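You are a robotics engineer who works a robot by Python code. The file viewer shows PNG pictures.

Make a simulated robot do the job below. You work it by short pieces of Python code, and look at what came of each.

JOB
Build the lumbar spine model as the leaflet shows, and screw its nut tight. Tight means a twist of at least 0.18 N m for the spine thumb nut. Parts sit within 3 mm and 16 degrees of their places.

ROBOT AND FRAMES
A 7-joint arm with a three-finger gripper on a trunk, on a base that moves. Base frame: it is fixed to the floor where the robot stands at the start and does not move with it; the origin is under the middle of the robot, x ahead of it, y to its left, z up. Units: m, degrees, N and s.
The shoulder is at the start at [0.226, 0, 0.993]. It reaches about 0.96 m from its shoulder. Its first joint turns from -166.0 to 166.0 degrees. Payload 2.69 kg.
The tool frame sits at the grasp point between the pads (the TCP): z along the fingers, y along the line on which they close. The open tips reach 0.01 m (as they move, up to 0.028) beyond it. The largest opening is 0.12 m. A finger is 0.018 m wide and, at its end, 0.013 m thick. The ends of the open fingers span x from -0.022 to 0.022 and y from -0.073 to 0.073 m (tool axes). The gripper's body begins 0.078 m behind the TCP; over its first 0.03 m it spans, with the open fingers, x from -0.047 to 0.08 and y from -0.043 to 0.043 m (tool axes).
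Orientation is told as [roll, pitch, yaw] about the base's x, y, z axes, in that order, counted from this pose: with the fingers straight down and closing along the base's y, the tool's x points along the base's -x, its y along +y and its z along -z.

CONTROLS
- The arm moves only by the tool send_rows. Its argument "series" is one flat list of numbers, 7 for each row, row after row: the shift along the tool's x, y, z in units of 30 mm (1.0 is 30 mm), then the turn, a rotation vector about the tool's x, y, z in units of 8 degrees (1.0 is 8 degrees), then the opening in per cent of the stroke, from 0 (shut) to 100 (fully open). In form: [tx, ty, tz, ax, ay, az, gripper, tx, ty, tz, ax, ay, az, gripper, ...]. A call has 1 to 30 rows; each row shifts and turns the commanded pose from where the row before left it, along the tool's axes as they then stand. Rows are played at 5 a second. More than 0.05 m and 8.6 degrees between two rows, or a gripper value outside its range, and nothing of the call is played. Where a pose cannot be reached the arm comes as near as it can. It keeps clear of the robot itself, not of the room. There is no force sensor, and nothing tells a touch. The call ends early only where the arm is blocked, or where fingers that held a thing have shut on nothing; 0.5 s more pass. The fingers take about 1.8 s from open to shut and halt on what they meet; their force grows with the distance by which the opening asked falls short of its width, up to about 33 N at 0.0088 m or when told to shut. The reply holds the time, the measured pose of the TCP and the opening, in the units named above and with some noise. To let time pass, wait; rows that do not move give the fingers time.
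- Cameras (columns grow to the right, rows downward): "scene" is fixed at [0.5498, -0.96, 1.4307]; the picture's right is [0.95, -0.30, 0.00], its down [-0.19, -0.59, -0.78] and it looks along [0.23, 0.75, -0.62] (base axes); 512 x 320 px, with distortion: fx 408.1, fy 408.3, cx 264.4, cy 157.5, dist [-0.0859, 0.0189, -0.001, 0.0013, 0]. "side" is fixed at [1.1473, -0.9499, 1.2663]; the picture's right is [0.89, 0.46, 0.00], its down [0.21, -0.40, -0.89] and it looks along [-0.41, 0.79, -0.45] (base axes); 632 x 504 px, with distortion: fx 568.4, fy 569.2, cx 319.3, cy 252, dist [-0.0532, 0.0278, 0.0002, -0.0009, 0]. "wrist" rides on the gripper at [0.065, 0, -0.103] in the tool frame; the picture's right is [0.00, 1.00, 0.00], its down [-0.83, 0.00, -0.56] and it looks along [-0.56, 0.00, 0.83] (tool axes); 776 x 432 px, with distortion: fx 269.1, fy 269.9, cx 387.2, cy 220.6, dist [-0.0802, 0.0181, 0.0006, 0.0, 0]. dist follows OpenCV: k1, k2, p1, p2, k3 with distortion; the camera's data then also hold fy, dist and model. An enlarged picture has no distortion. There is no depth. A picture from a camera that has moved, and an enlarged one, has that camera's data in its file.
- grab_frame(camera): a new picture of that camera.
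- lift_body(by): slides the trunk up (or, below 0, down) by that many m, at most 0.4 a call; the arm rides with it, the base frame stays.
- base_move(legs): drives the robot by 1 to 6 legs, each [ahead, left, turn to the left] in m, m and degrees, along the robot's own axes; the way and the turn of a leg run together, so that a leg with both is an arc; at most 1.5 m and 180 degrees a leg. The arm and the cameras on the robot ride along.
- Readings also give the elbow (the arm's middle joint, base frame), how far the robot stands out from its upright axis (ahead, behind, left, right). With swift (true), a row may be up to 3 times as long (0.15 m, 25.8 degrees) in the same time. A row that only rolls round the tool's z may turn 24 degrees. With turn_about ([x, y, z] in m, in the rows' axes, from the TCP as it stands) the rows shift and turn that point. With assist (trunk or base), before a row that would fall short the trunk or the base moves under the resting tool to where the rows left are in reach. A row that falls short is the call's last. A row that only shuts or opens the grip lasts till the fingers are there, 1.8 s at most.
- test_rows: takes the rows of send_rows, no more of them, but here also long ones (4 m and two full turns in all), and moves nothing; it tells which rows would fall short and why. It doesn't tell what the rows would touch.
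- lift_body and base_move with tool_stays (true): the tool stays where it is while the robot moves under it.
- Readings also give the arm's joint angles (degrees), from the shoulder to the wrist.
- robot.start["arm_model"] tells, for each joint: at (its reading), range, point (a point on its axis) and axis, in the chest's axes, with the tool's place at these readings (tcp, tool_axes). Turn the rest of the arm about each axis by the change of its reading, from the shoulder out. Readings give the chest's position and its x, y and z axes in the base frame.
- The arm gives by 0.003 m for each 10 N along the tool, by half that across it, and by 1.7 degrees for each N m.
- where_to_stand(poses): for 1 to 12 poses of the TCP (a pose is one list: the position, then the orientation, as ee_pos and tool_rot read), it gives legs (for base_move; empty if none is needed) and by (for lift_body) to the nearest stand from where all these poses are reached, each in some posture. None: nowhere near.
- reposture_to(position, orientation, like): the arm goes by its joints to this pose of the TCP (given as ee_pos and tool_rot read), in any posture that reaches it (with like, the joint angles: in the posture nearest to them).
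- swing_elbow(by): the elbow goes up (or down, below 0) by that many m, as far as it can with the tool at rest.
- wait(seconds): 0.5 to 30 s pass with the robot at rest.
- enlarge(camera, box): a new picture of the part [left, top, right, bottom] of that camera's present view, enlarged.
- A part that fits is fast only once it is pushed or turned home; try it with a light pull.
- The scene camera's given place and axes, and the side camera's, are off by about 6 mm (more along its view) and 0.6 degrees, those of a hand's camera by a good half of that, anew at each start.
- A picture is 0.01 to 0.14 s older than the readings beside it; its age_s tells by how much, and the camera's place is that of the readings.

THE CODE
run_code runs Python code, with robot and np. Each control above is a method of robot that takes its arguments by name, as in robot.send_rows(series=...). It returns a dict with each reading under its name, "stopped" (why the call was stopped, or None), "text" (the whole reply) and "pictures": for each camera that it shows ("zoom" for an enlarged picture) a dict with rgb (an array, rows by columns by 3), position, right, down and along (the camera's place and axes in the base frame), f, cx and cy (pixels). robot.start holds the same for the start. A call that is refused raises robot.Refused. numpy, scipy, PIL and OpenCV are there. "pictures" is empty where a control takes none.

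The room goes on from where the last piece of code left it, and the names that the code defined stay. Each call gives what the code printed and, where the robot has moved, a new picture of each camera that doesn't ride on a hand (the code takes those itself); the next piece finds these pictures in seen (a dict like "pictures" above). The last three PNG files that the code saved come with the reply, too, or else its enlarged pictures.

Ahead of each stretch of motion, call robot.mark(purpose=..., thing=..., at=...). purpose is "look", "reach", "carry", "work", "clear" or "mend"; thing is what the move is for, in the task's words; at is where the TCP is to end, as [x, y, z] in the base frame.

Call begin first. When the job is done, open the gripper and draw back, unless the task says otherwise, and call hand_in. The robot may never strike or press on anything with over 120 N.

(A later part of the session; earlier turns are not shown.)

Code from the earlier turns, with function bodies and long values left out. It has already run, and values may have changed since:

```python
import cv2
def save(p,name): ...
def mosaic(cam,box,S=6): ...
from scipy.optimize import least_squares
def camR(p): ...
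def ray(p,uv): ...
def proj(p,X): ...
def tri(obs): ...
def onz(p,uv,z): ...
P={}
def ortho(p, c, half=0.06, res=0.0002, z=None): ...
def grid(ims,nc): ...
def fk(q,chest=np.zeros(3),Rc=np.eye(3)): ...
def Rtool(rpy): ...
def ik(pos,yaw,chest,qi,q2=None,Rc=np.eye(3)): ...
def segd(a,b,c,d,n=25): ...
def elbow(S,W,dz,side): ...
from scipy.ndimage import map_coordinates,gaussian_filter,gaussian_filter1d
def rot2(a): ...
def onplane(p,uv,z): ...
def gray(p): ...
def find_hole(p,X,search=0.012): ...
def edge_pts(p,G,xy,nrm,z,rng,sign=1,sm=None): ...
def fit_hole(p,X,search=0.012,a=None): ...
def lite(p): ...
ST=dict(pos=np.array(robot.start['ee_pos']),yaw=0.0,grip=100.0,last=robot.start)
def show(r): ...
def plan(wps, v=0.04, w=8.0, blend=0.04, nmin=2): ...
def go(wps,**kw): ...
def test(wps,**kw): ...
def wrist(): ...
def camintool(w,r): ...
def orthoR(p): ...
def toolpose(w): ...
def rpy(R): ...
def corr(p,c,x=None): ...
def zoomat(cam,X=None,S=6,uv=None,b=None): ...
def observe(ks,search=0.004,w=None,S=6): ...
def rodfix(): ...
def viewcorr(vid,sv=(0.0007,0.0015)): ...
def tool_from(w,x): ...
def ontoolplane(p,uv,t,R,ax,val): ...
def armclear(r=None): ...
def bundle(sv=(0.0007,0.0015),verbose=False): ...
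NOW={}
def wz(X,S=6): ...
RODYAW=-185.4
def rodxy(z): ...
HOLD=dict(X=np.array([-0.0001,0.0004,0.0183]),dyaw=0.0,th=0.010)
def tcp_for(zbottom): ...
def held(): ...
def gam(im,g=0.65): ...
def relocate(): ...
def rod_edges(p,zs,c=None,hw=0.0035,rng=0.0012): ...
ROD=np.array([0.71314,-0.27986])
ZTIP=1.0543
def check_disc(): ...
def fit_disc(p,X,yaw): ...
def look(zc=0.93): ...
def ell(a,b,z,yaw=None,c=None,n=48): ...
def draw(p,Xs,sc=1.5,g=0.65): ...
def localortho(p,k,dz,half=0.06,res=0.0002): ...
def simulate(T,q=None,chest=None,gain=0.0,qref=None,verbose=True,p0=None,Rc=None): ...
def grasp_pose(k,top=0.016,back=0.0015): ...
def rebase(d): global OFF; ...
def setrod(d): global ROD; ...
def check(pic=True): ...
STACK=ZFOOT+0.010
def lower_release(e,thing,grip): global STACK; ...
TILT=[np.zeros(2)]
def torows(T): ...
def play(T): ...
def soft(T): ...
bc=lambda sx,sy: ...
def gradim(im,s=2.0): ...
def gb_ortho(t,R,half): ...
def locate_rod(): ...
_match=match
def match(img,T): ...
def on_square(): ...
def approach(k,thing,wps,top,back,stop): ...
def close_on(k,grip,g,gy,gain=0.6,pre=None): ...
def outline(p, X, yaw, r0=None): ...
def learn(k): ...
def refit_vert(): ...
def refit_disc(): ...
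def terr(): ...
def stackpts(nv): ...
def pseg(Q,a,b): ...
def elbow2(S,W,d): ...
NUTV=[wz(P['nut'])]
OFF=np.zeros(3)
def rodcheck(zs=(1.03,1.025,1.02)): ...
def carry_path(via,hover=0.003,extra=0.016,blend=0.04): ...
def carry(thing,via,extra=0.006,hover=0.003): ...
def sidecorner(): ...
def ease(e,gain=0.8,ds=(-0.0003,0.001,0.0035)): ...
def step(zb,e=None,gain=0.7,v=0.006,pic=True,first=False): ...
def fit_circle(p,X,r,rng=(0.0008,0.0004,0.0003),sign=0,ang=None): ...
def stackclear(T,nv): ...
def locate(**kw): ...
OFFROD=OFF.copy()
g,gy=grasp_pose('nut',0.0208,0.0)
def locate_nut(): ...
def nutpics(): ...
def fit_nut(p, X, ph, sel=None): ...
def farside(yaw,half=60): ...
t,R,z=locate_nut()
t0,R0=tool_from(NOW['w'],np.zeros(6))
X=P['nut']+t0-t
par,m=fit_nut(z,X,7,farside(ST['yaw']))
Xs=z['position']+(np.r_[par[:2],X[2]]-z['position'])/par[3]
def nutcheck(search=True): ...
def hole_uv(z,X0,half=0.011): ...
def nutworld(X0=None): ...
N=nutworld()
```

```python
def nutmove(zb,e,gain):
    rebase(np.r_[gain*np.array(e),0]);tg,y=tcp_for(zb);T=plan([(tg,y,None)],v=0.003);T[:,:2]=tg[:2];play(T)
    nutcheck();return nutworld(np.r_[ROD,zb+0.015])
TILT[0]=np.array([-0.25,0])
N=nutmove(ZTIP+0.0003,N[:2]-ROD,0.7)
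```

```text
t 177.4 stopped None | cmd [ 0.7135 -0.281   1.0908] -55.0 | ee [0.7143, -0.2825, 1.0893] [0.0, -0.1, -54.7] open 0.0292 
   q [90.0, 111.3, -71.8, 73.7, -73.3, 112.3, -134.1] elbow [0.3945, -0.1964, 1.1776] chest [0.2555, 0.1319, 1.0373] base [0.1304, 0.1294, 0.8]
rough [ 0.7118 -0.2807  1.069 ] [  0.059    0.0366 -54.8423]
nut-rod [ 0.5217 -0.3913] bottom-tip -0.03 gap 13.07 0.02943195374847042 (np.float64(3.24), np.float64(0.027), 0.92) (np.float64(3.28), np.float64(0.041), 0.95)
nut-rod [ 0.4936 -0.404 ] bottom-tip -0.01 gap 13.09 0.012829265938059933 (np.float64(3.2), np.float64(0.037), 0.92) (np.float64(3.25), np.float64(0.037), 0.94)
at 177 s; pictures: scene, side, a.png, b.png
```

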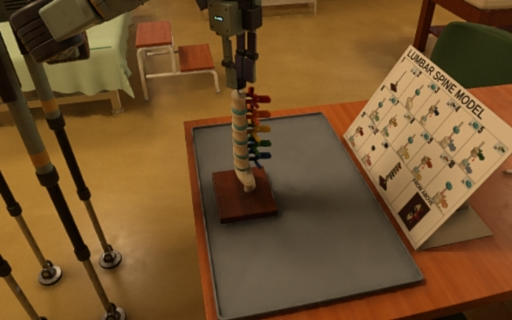

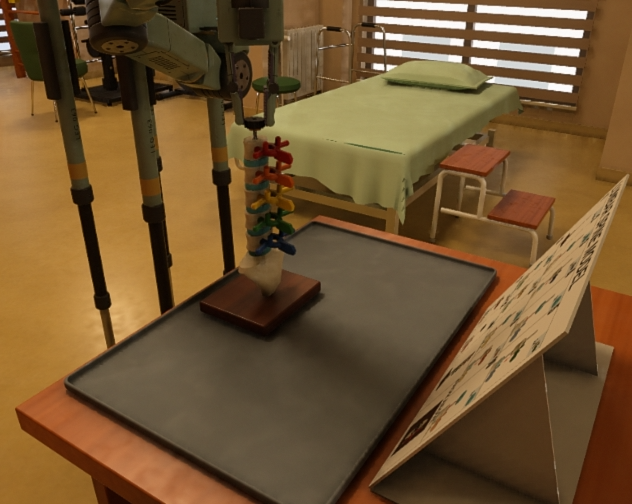

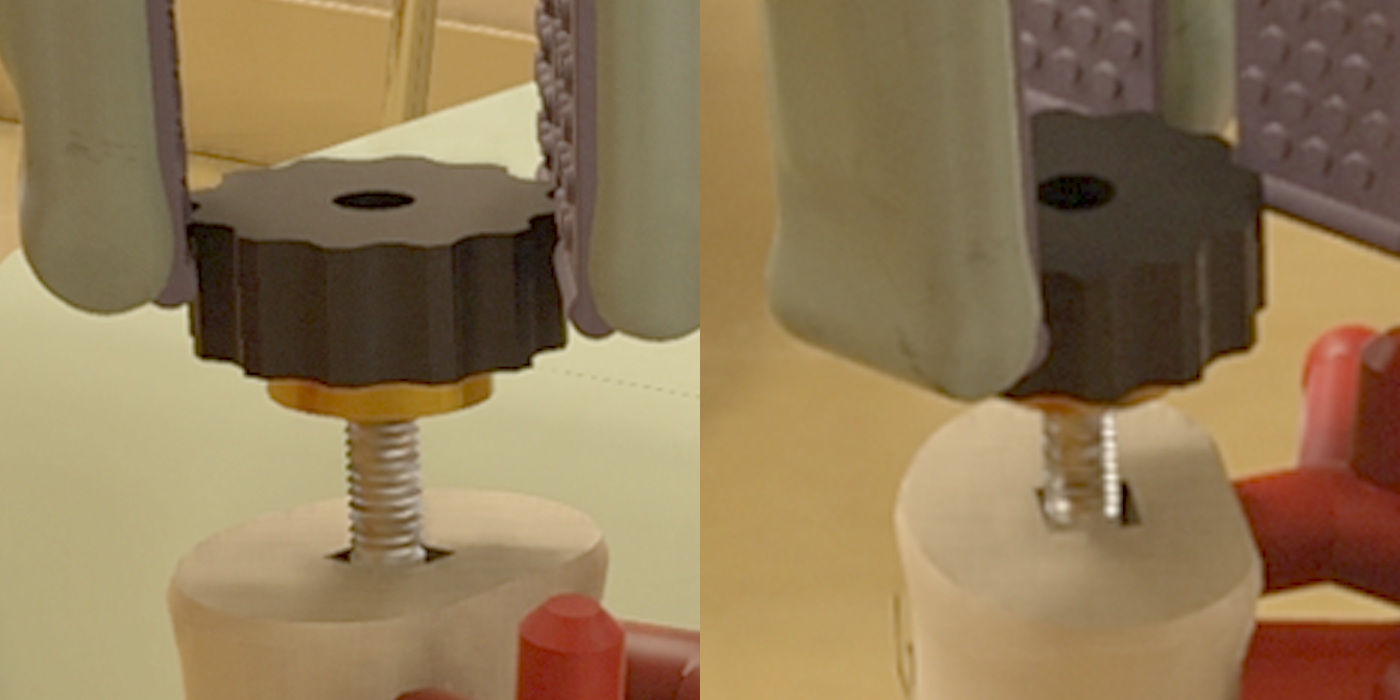

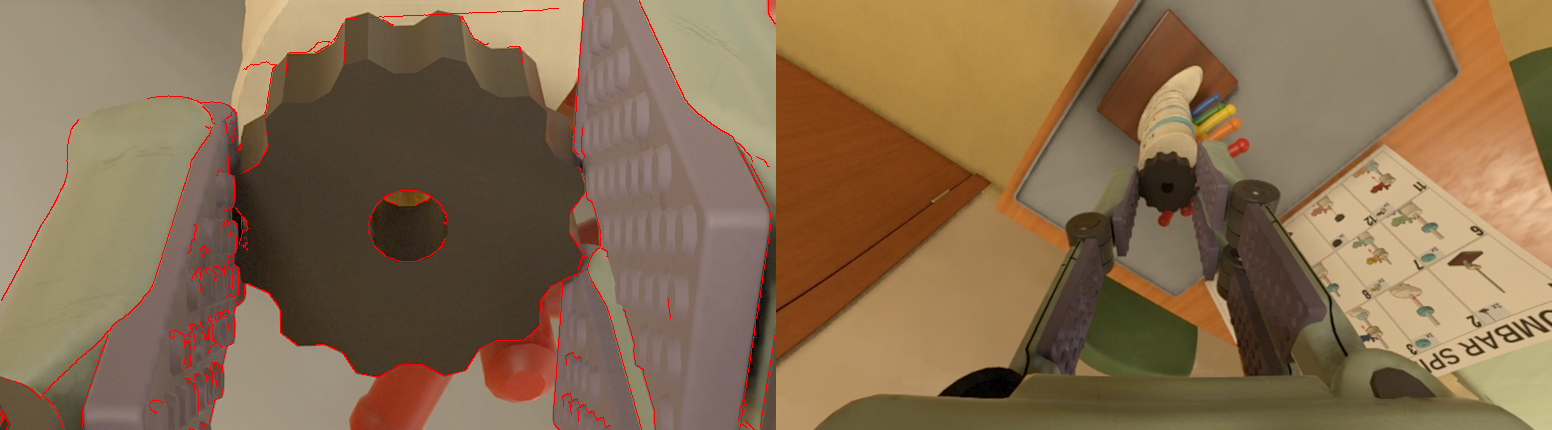

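```python
N=nutmove(ZTIP-0.003,N[:2]-ROD,0.8)
```

```text
t 178.0 stopped None | cmd [ 0.7135 -0.281   1.0875] -55.0 | ee [0.7129, -0.2808, 1.0864] [0.1, -0.1, -54.7] open 0.0292 
   q [90.3, 111.1, -71.8, 74.3, -73.3, 112.1, -133.9] elbow [0.394, -0.1993, 1.1758] chest [0.2556, 0.1319, 1.0373] base [0.1304, 0.1294, 0.8]
rough [ 0.7116 -0.2798  1.066 ] [  0.0175  -0.0186 -54.868 ]
nut-rod [-0.433  -0.1686] bottom-tip -2.37 gap 10.73 0.025324908888191357 (np.float64(3.23), np.float64(0.032), 0.92) (np.float64(3.25), np.float64(0.045), 0.95)
nut-rod [-0.4495 -0.2368] bottom-tip -2.41 gap 10.69 0.015061960701521906 (np.float64(3.21), np.float64(0.045), 0.92) (np.float64(3.25), np.float64(0.036), 0.95)
at 178 s; pictures: scene, side, a.png, b.png
```

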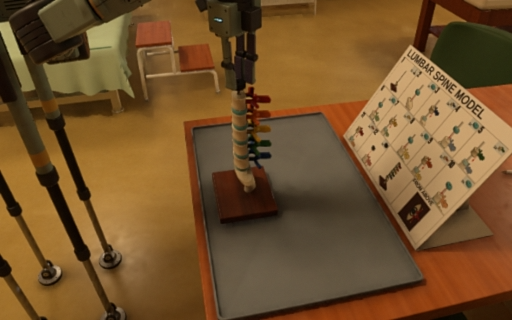

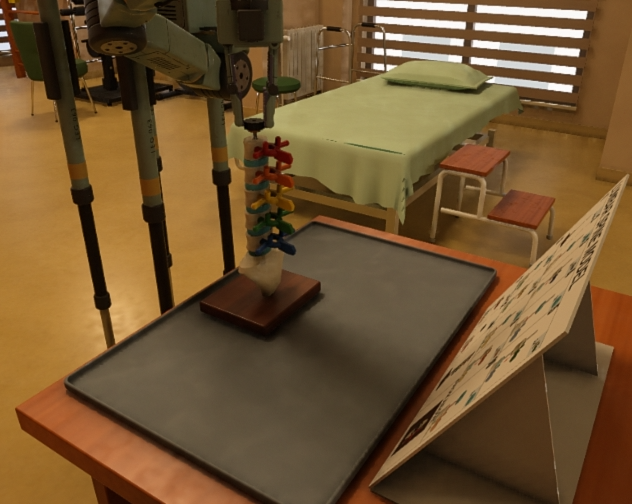

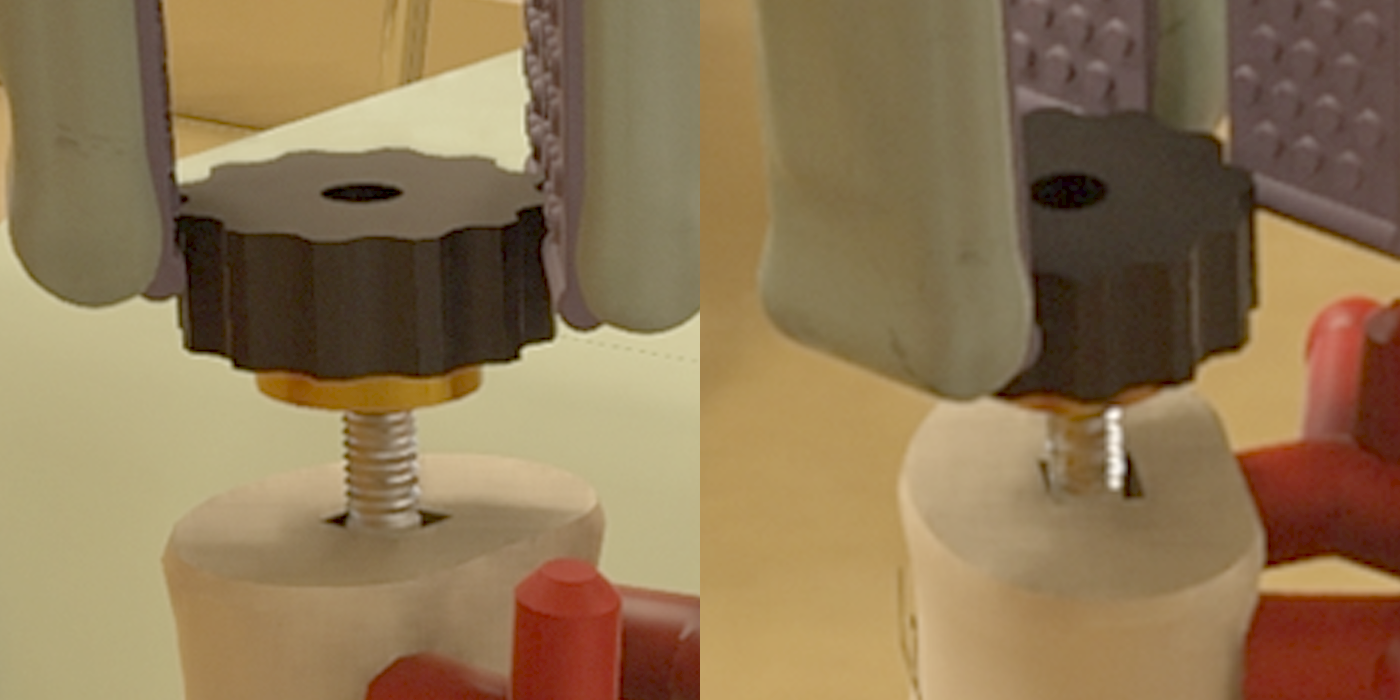

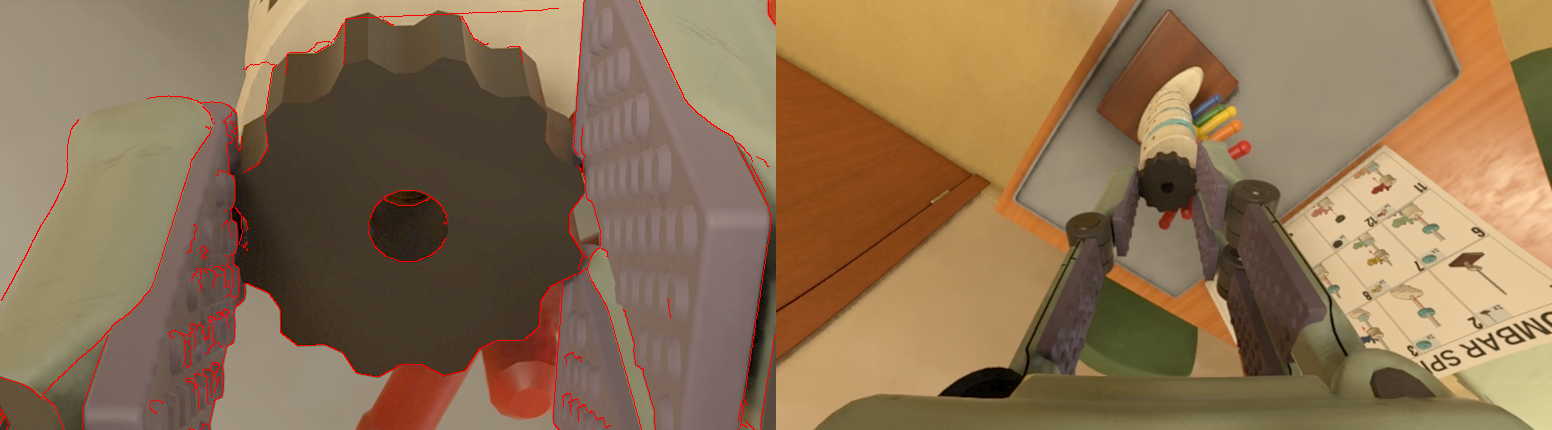

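```python
N=nutmove(ZTIP-0.0055,N[:2]-ROD,0.7)
```

```text
t 178.7 stopped None | cmd [ 0.7135 -0.281   1.085 ] -55.0 | ee [0.7121, -0.2822, 1.084] [0.0, -0.1, -54.7] open 0.0292 
   q [90.4, 110.8, -71.9, 74.7, -73.4, 111.9, -133.7] elbow [0.3897, -0.1989, 1.1771] chest [0.2556, 0.1318, 1.0373] base [0.1304, 0.1294, 0.8]
rough [ 0.7117 -0.2798  1.0626] [ -0.0033  -0.0559 -54.896 ]
nut-rod [-0.2878 -0.326 ] bottom-tip -5.84 gap 7.26 0.05739185179611047 (np.float64(3.23), np.float64(0.025), 0.92) (np.float64(3.24), np.float64(0.035), 0.95)
nut-rod [-0.4119 -0.236 ] bottom-tip -5.95 gap 7.15 0.006036797675712056 (np.float64(3.22), np.float64(0.026), 0.93) (np.float64(3.26), np.float64(0.044), 0.94)
at 179 s; pictures: scene, side, a.png, b.png
```

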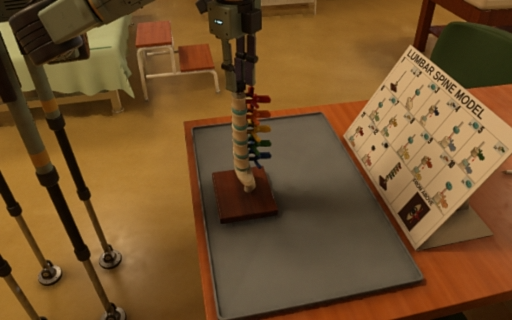

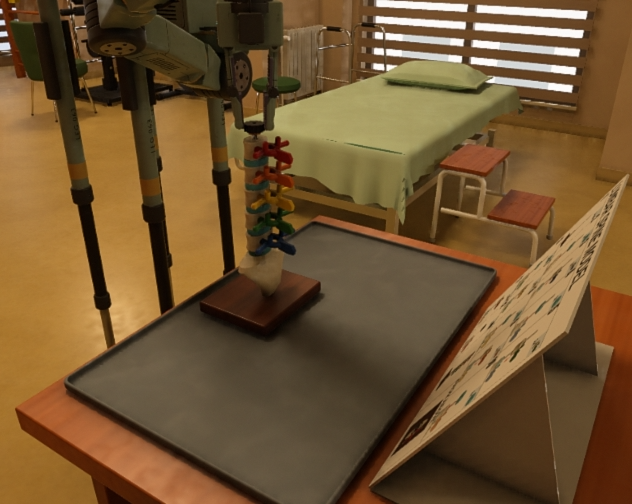

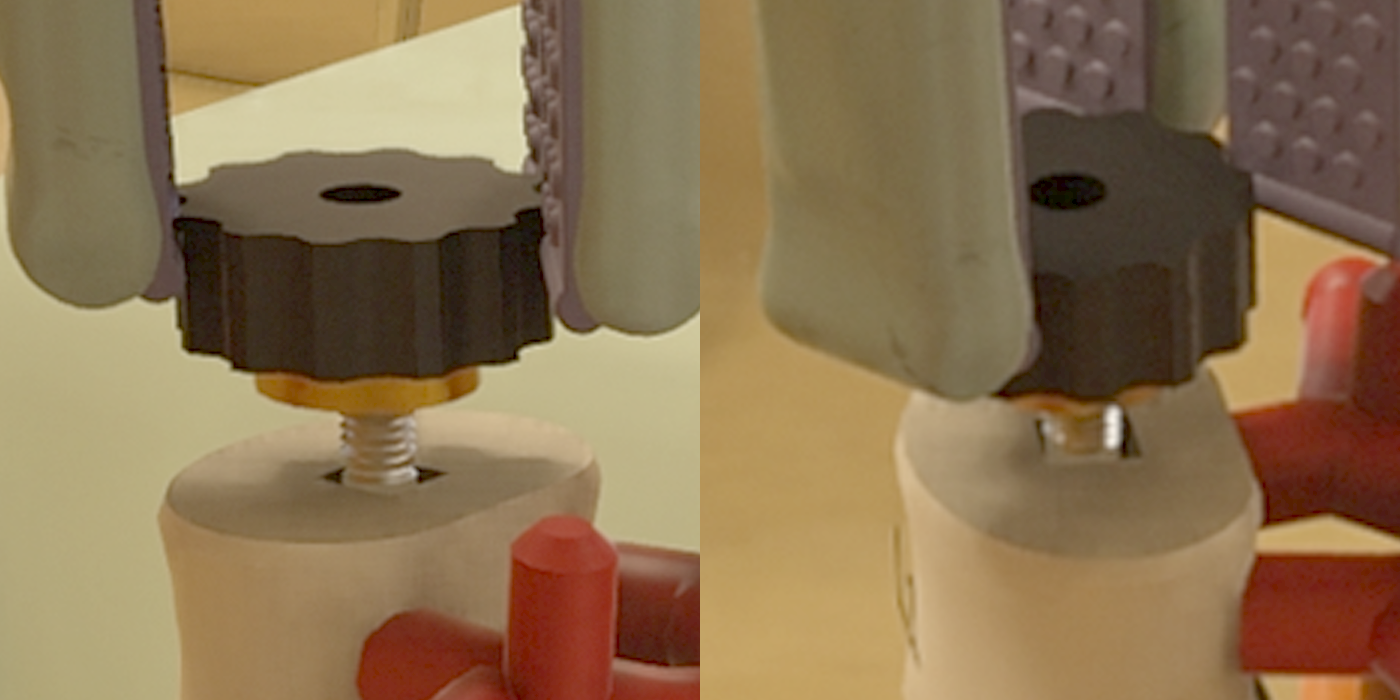

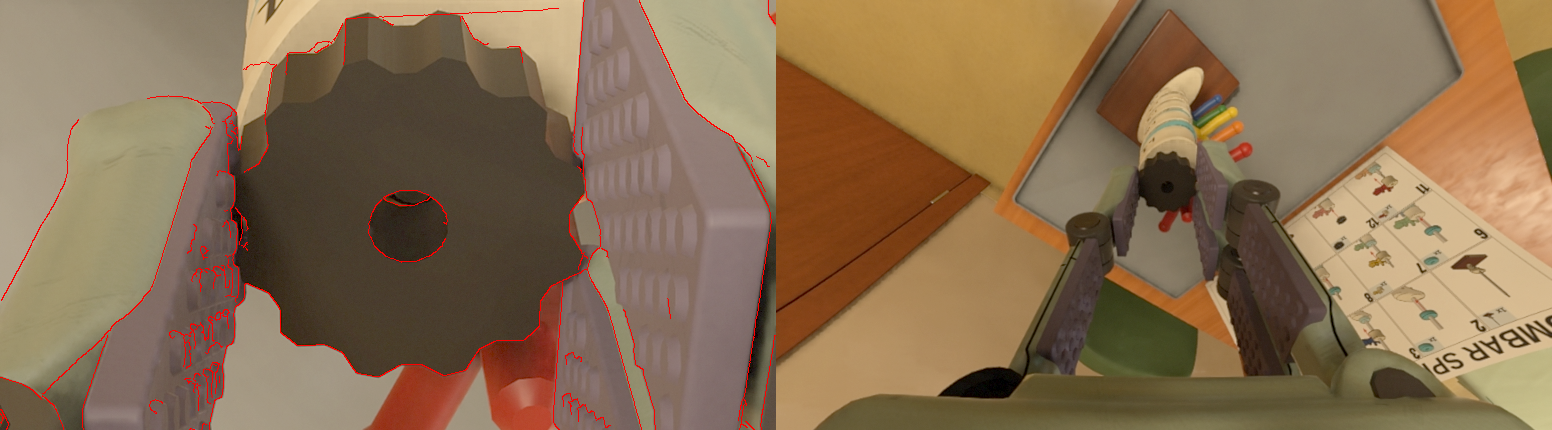

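```python
N=nutmove(STACK+0.003,N[:2]-ROD,0.7)
```

```text
t 179.5 stopped None | cmd [ 0.7135 -0.281   1.0804] -55.0 | ee [0.7126, -0.2805, 1.0802] [0.1, -0.2, -54.7] open 0.0292 
   q [90.6, 110.5, -72.0, 75.3, -73.5, 111.5, -133.4] elbow [0.3874, -0.2, 1.1731] chest [0.2554, 0.1319, 1.0374] base [0.1304, 0.1294, 0.8]
rough [ 0.7116 -0.2804  1.0597] [  0.0253  -0.1248 -54.997 ]
nut-rod [-0.0089  0.1658] bottom-tip -9.22 gap 3.88 0.04531104106757344 (np.float64(3.25), np.float64(0.024), 0.94) (np.float64(3.26), np.float64(0.052), 0.95)
nut-rod [-0.0068  0.1349] bottom-tip -9.19 gap 3.91 0.08481144657749906 (np.float64(3.22), np.float64(0.029), 0.93) (np.float64(3.28), np.float64(0.048), 0.95)
at 180 s; pictures: scene, side, a.png, b.png
```

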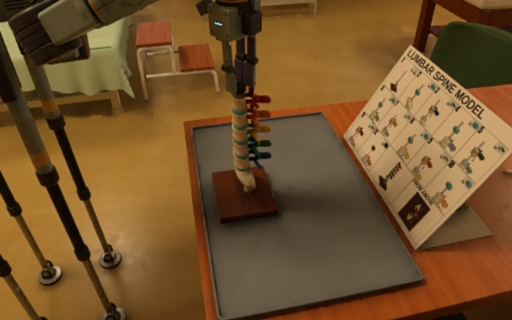

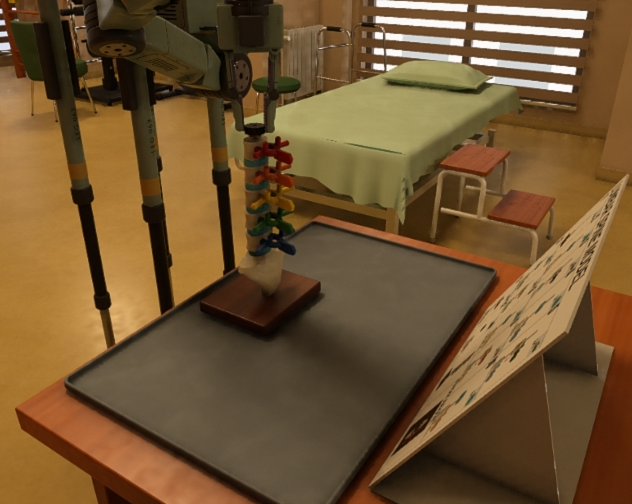

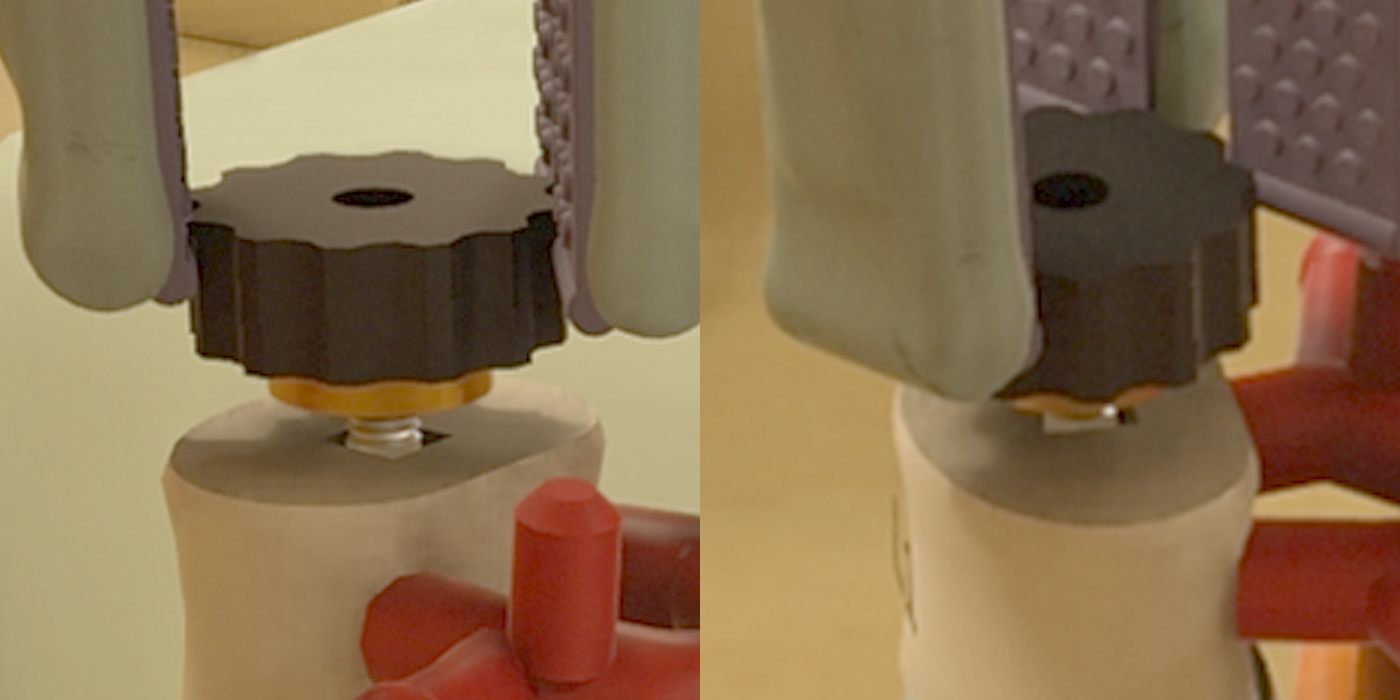

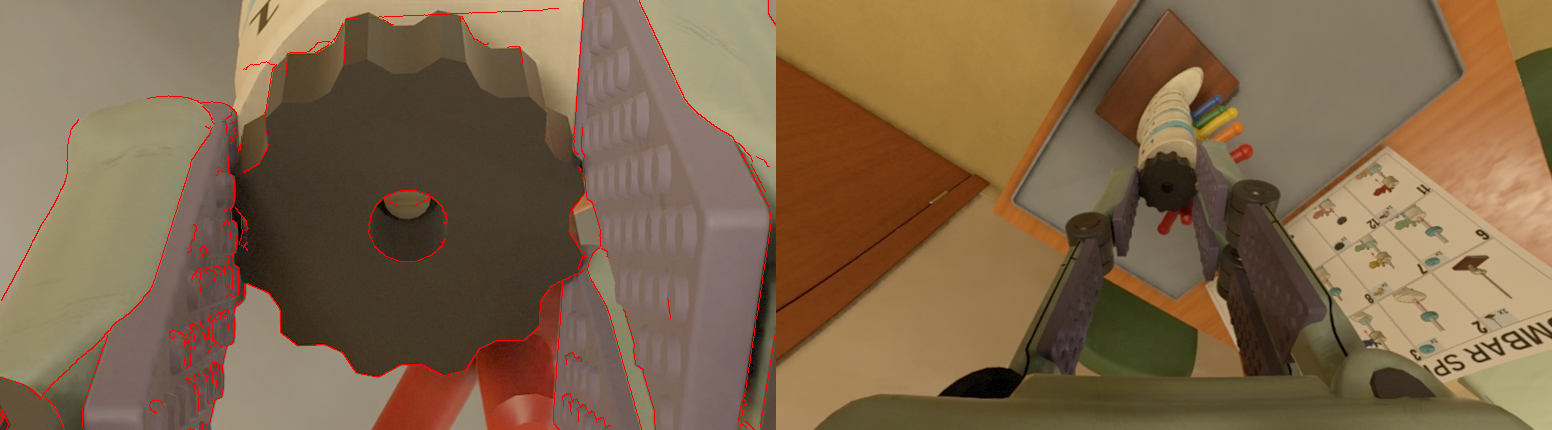

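```python
SREF={}
for nm,c_,X in [('a','side',P['b2']),('b','side',P['b3']),('c','side',P['b1']),('d','scene',P['b1']),('e','scene',P['b2'])]:
    SREF[nm]=(c_,X.copy(),gradim(ortho(zoomat(c_,X),X,0.012,0.0002),1.5))
def standturn():
    A=[];B=[];sc=[]
    for nm,(c_,X,Tm) in SREF.items():
        d,s_=_match(gradim(ortho(zoomat(c_,X),X,0.032,0.0002),1.5),Tm);sc.append(round(s_,2))
        if s_>0.6: A.append(X[:2]-ROD);B.append(X[:2]-ROD+np.array([d[0]-100,-(d[1]-100)])*0.0002)
    A=np.array(A);B=np.array(B);s=least_squares(lambda q:((A@rot2(q[2]).T+q[:2]/1000-B)*1000).ravel(),np.zeros(3))
    print('stand shift mm, turn deg',s.x.round(3),sc);return s.x
def twist(deg,dz=0.0,per=20,about=None,pre=None,grip=None):
    # clockwise seen from above, about the nut's axis
    about=HOLD['X']*[1,1,0] if about is None else about
    n=max(1,int(np.ceil(abs(deg)/per)));wt=np.ones(n)
    if n>3: wt=np.r_[0.5,np.ones(n-1),0.5]
    gp=ST['grip'] if grip is None else grip
    rows=[[0,0,dz/0.03,0,0,0,gp]] if dz else []
    rows+=[[0,0,0,0,0,float(deg*x/wt.sum()/8),gp] for x in wt]
    r=robot.send_rows(series=sum(rows,[]),turn_about=[float(x) for x in about])
    c=ST['pos']+Rtool([0,0,ST['yaw']])@about;ST['yaw']-=deg;ST['pos']=c-Rtool([0,0,ST['yaw']])@about-[0,0,dz];ST['grip']=gp;show(r)
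    if r['stopped'] or 'short' in r['text']: print(r['text']);raise RuntimeError('stopped')
robot.mark(purpose='work',thing='spine thumb nut',at=[float(ROD[0]),float(ROD[1]),1.0775])
twist(180,dz=0.0017,per=18)
nutcheck();N=nutworld(np.r_[ROD,STACK+0.0175]);standturn()
```

```text
t 182.4 stopped None | cmd [ 0.7127 -0.2789  1.0787] -235.0 | ee [0.7127, -0.2805, 1.0805] [0.1, 0.4, 125.2] open 0.0292 
   q [91.5, 112.9, -74.8, 75.7, -70.7, 109.1, 46.0] elbow [0.3841, -0.1944, 1.1852] chest [0.2556, 0.1317, 1.0372] base [0.1304, 0.1294, 0.8]
rough [ 0.7134 -0.2814  1.0601] [ -0.0548   0.566  125.1263]
nut-rod [-2.4951  4.4674] bottom-tip -10.36 gap 2.74 0.7187292024170743 (np.float64(3.26), np.float64(0.024), 0.93) (np.float64(3.13), np.float64(0.117), 0)
nut-rod [-2.0216  2.5054] bottom-tip -11.28 gap 1.82 0.78448135703753 (np.float64(3.24), np.float64(0.023), 0.93) (np.float64(3.18), np.float64(0.135), 0.46)
stand shift mm, turn deg [-0.002  0.004  0.001] [0.97, 1.0, 0.98, 0.97, 0.93]
at 182 s; pictures: scene, side, a.png, b.png
```

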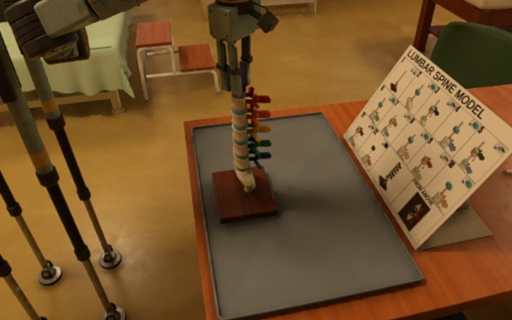

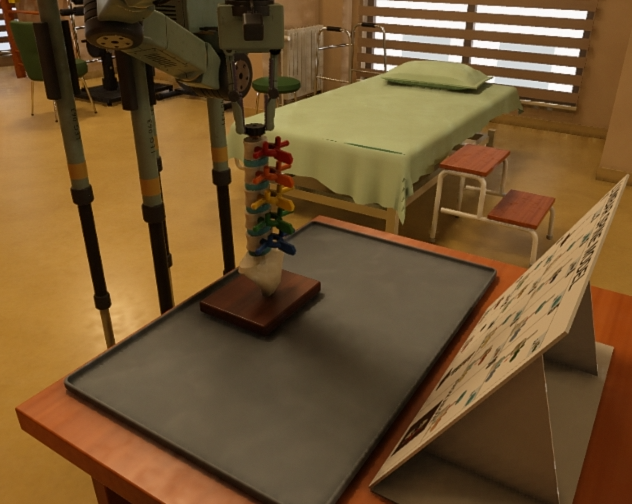

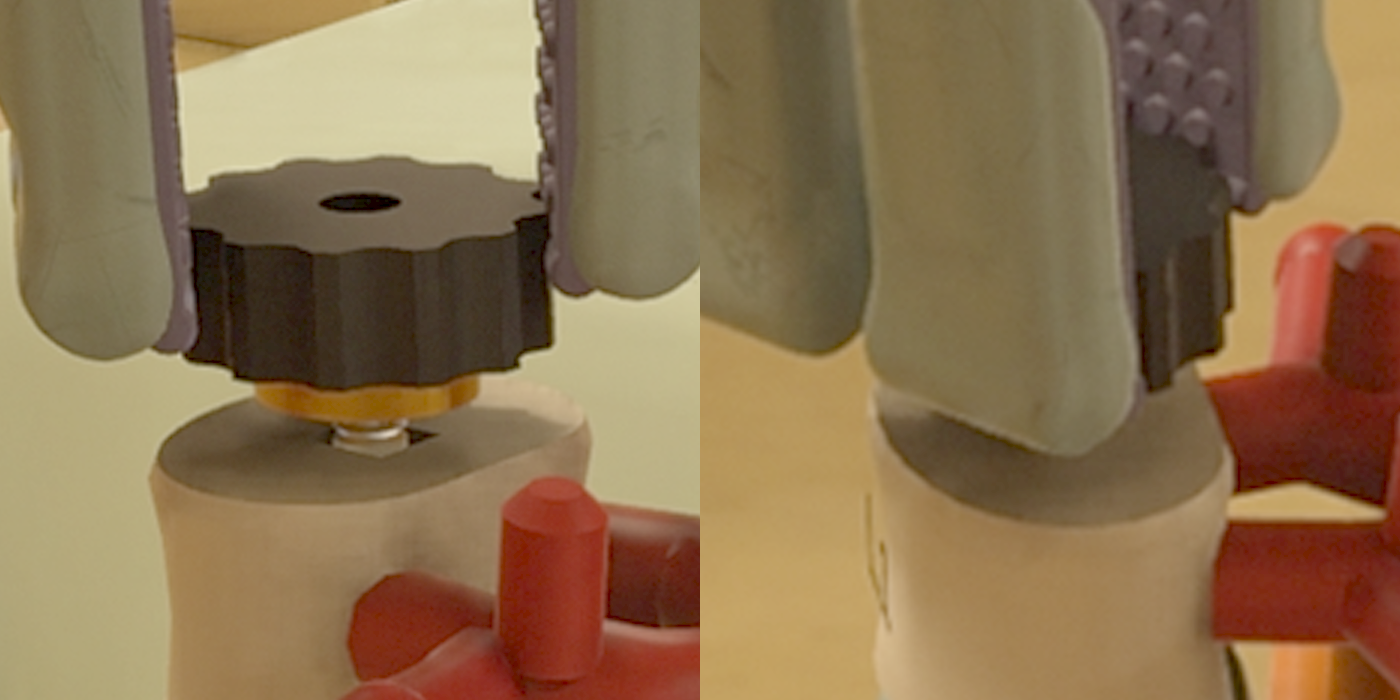

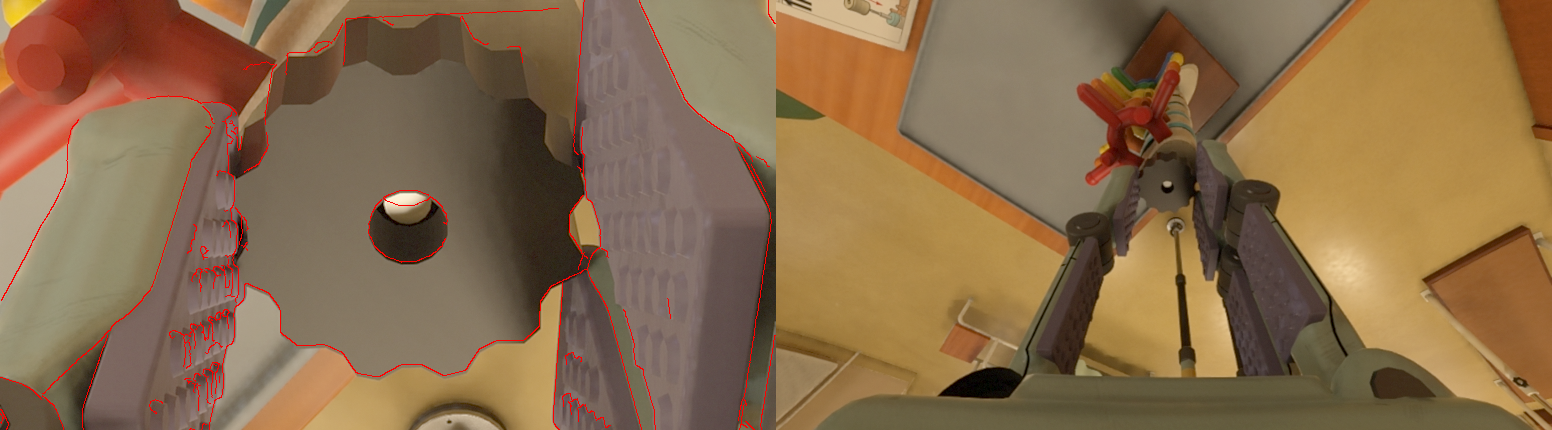

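```python
def collar_gap(guess):
    # height of the brass collar's lower front edge, from the side camera
    out=[]
    for S in (6,5.6):
        z=zoomat('side',np.r_[ROD,STACK+0.006],S);f=z['rgb'].astype(float);sat=(f[...,0]-f[...,2])/(f.sum(2)+1)
        az=np.arctan2(*(z['position'][:2]-ROD)[::-1]);a=az+np.radians(np.linspace(-50,50,41));hs=guess+np.linspace(-0.0015,0.0012,109)
        Q=np.zeros((len(a),len(hs),3));Q[...,0]=(ROD[0]+0.009*np.cos(a))[:,None];Q[...,1]=(ROD[1]+0.009*np.sin(a))[:,None];Q[...,2]=STACK+hs
        uv=proj(z,Q);I=map_coordinates(sat,[uv[...,1],uv[...,0]],order=1);D=gaussian_filter1d(I,6,axis=1,order=1,mode='nearest').mean(0);out.append(hs[D.argmax()])
    return np.mean(out)
def top_gap(guess):
    out=[]
    for S in (6,5.6):
        X0=np.r_[ROD,STACK+0.015+guess];z=zoomat('side',X0,S);uv,info=hole_uv(z,X0);o,d=ray(z,uv)
        s=(ROD-o[:2])@d[:2]/(d[:2]@d[:2]);X=o+s*d;out.append([(X[2]-0.015-STACK)*1000,np.cross(d[:2],X[:2]-ROD)*1000,info[2]])
    return np.mean(out,0)
print(top_gap(0.0034),collar_gap(0.0034)*1000)
twist(117,per=20)
print(top_gap(0.003),collar_gap(0.003)*1000);standturn();nutcheck()
```

```text
[ 3.4186 -0.0273  0.93  ] 3.55
t 184.1 stopped None | cmd [ 0.7143 -0.28    1.0787] -352.0 | ee [0.7126, -0.2808, 1.0806] [-0.1, 0.0, 8.4] open 0.0292 
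   q [91.4, 113.1, -75.4, 75.4, -70.3, 108.7, 162.5] elbow [0.3864, -0.1939, 1.1881] chest [0.256, 0.1312, 1.038] base [0.1304, 0.1294, 0.8]
[ 3.2891 -2.4358  0.22  ] 2.5374999999999996
stand shift mm, turn deg [ 0.009  0.045 -0.002] [0.97, 0.99, 0.98, 0.97, 0.93]
rough [ 0.7129 -0.2812  1.0581] [-0.2085 -0.0011  8.2974]
at 184 s; pictures: scene, side, a.png, b.png
```

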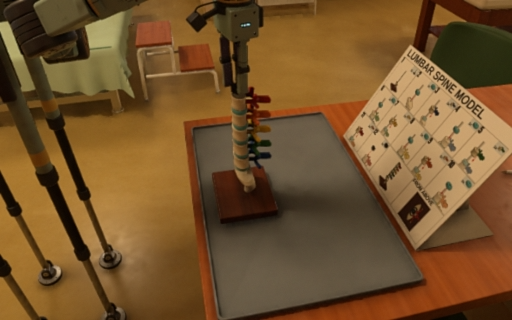

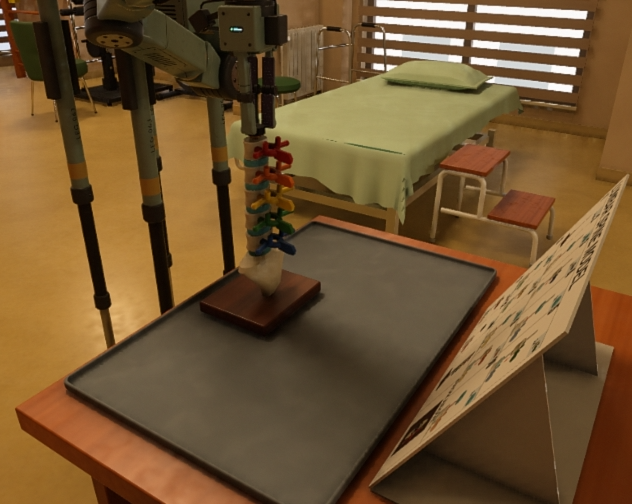

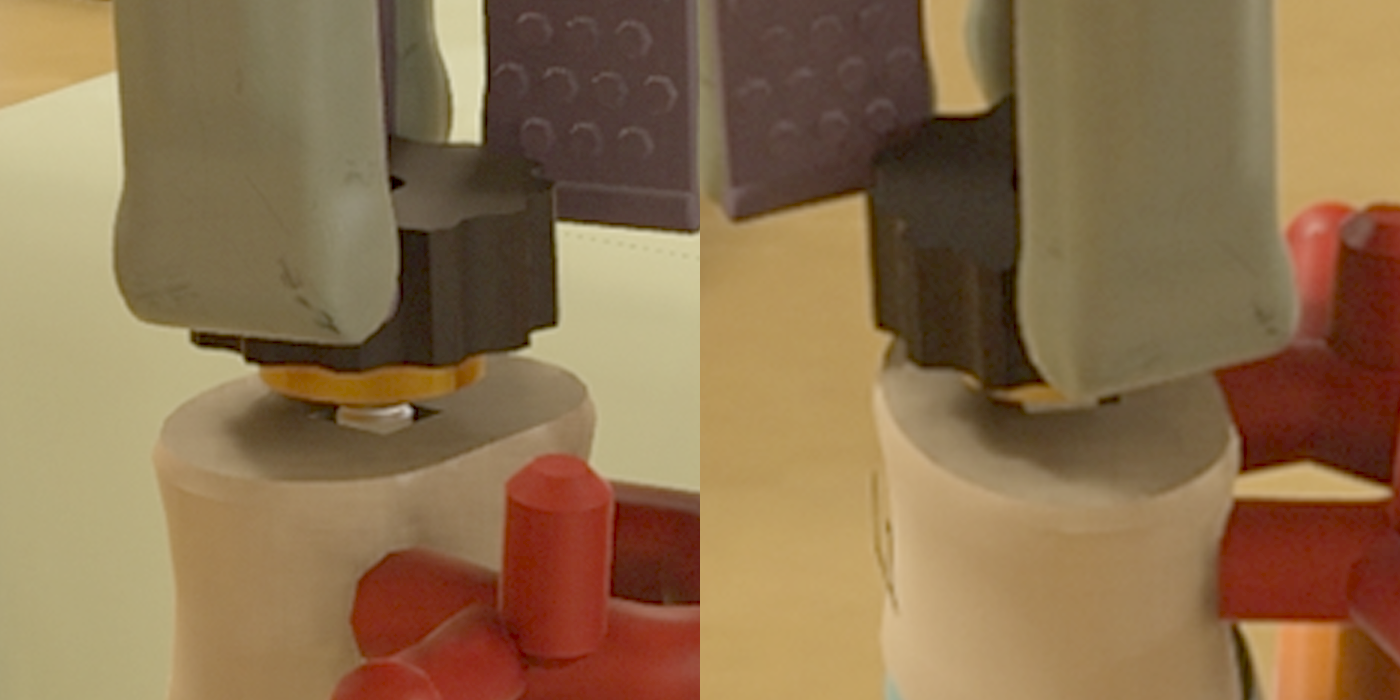

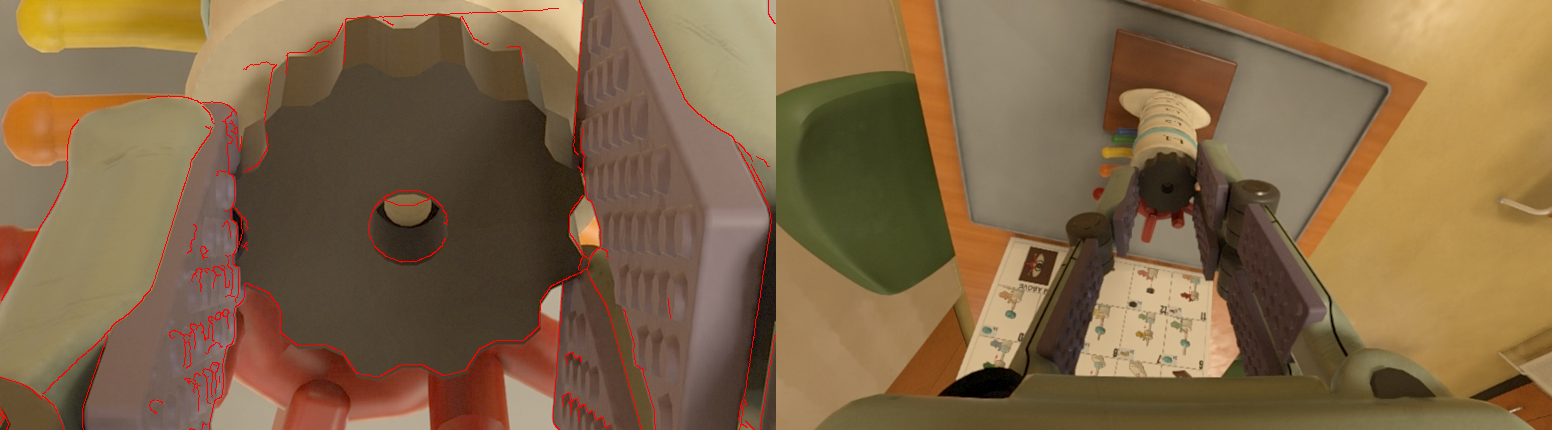

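```python
ZG=1.0757
def windback(deg=300,op=32):
    tg=np.r_[ROD,ZG];d=Rtool([0,0,ST['yaw']]).T@(tg-ST['pos'])/0.03
    n=int(np.ceil(deg/23.5));wt=np.r_[0.5,np.ones(n-1),0.5]
    rows=[[0,0,0,0,0,0,op],[float(x) for x in d]+[0,0,-1.0,op]]+[[0,0,0,0,0,float(-(deg-8)*x/wt.sum()/8),op] for x in wt]
    r=robot.send_rows(series=sum(rows,[]));ST.update(pos=tg,yaw=ST['yaw']+deg,grip=op);show(r)
    if r['stopped'] or 'short' in r['text']: print(r['text']);raise RuntimeError('stopped')
def nut_in_tool(gap):
    w=wrist();t,R=tool_from(w,np.zeros(6));NOW.update(w=w,vx=np.zeros(6),t=t,R=R)
    X0=np.r_[ROD,STACK+0.015+gap];z=wz(X0,6);best=None
    for ph in range(0,30,6):
        for dx in (-0.001,0,0.001):
            par,m=fit_nut(z,X0+R@[dx,0,0],ph,farside(ST['yaw'],70))
            if best is None or m<best[1]: best=(par,m)
    par,m=best;Xs=z['position']+(np.r_[par[:2],X0[2]]-z['position'])/par[3];L=R.T@(Xs-t);rel=(par[2]-rpy(R)[2])%30-15
    print('nut in tool',L*1000,'flute off by',round(rel,2),'fit',round(m,3));return L,rel
windback()
N=nutworld(np.r_[ROD,STACK+0.018]);L_,rel=nut_in_tool(0.0031);HOLD['X']=L_;nutcheck()
```

```text
t 188.0 stopped None | cmd [ 0.7131 -0.2799  1.0757] -52.0 | ee [0.7139, -0.28, 1.0751] [0.1, 0.3, -51.8] open 0.0379 
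   q [91.0, 110.7, -73.0, 75.9, -72.6, 110.6, -136.4] elbow [0.3887, -0.2011, 1.175] chest [0.2564, 0.131, 1.0377] base [0.1304, 0.1294, 0.8]
nut-rod [0.008  0.1634] bottom-tip -10.01 gap 3.09 0.02868554250150054 (np.float64(3.26), np.float64(0.036), 0.94) (np.float64(3.24), np.float64(0.034), 0.96)
nut-rod [0.0079 0.1234] bottom-tip -9.98 gap 3.12 0.0797422919144942 (np.float64(3.22), np.float64(0.044), 0.93) (np.float64(3.23), np.float64(0.027), 0.95)
nut in tool [ 2.6147  2.7196 13.2941] flute off by -13.54 fit 0.12
rough [ 0.7116 -0.2776  1.0627] [  0.0093   0.262  -51.7504]
at 188 s; pictures: scene, side, a.png, b.png
```

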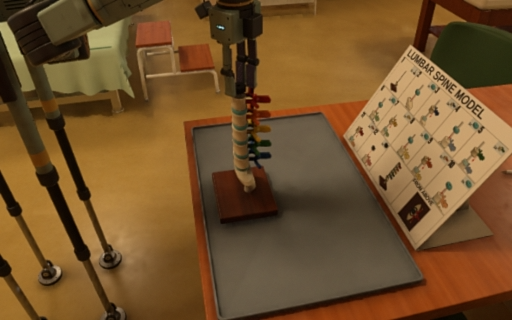

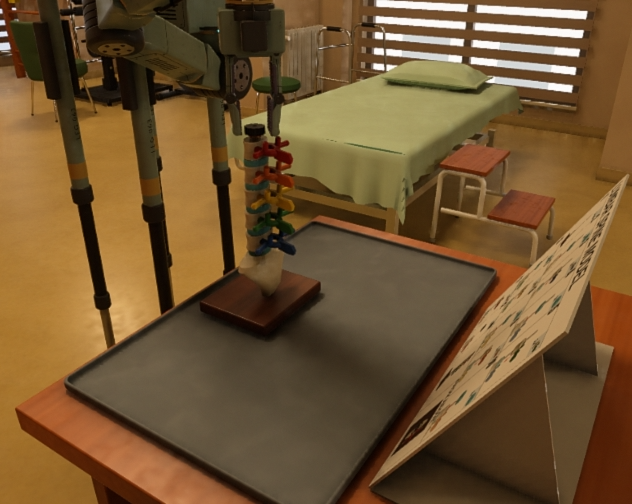

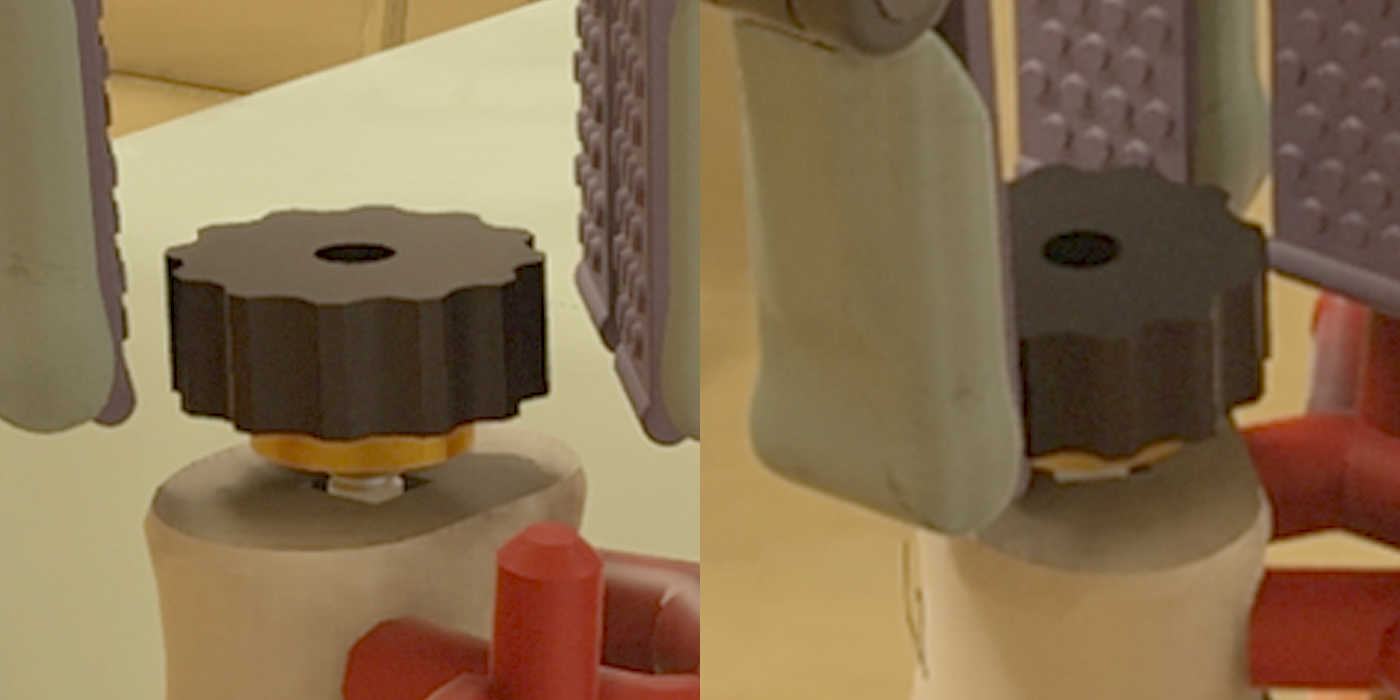

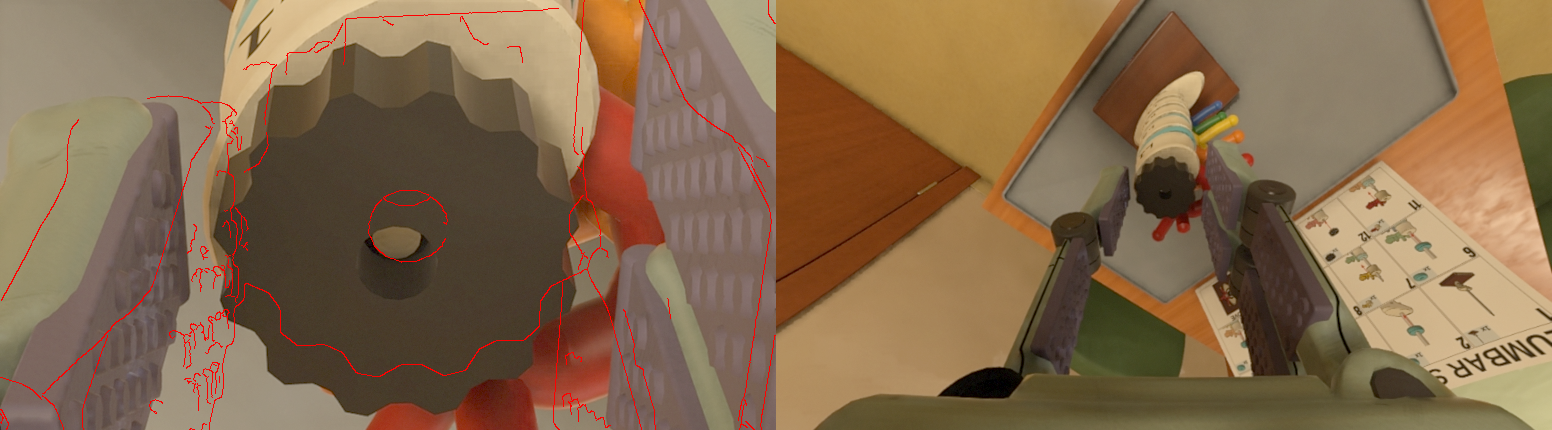

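```python
def nut_in_tool(gap,ph0=None):
    w=wrist();t,R=tool_from(w,np.zeros(6));NOW.update(w=w,vx=np.zeros(6),t=t,R=R)
    X0=t+R@np.array([0,0,ST['pos'][2]-(STACK+0.015+gap)]);z=wz(X0+R@[-0.003,0,0],5.5);best=None;yw=rpy(R)[2]
    for ph in ((0,10,20) if ph0 is None else ph0):
        for dx in (-0.0012,0,0.0012):
          for dy in (-0.001,0,0.001):
            par,m=fit_nut(z,X0+R@[dx,dy,0],yw+15+ph,farside(ST['yaw'],70))
            if best is None or m<best[1]: best=(par,m)
        if best[1]<0.025: break
    par,m=best;Xs=z['position']+(np.r_[par[:2],X0[2]]-z['position'])/par[3];L=R.T@(Xs-t);rel=(par[2]-yw)%30-15
    print('nut in tool',L*1000,'flute off by',round(rel,2),'fit',round(m,3));return L,rel
L_,rel=nut_in_tool(0.0031);HOLD['X']=L_
```

```text
nut in tool [ 0.1561 -0.6714 16.2977] flute off by 2.13 fit 0.018
at 188 s; pictures: 1193_zoom.png
```

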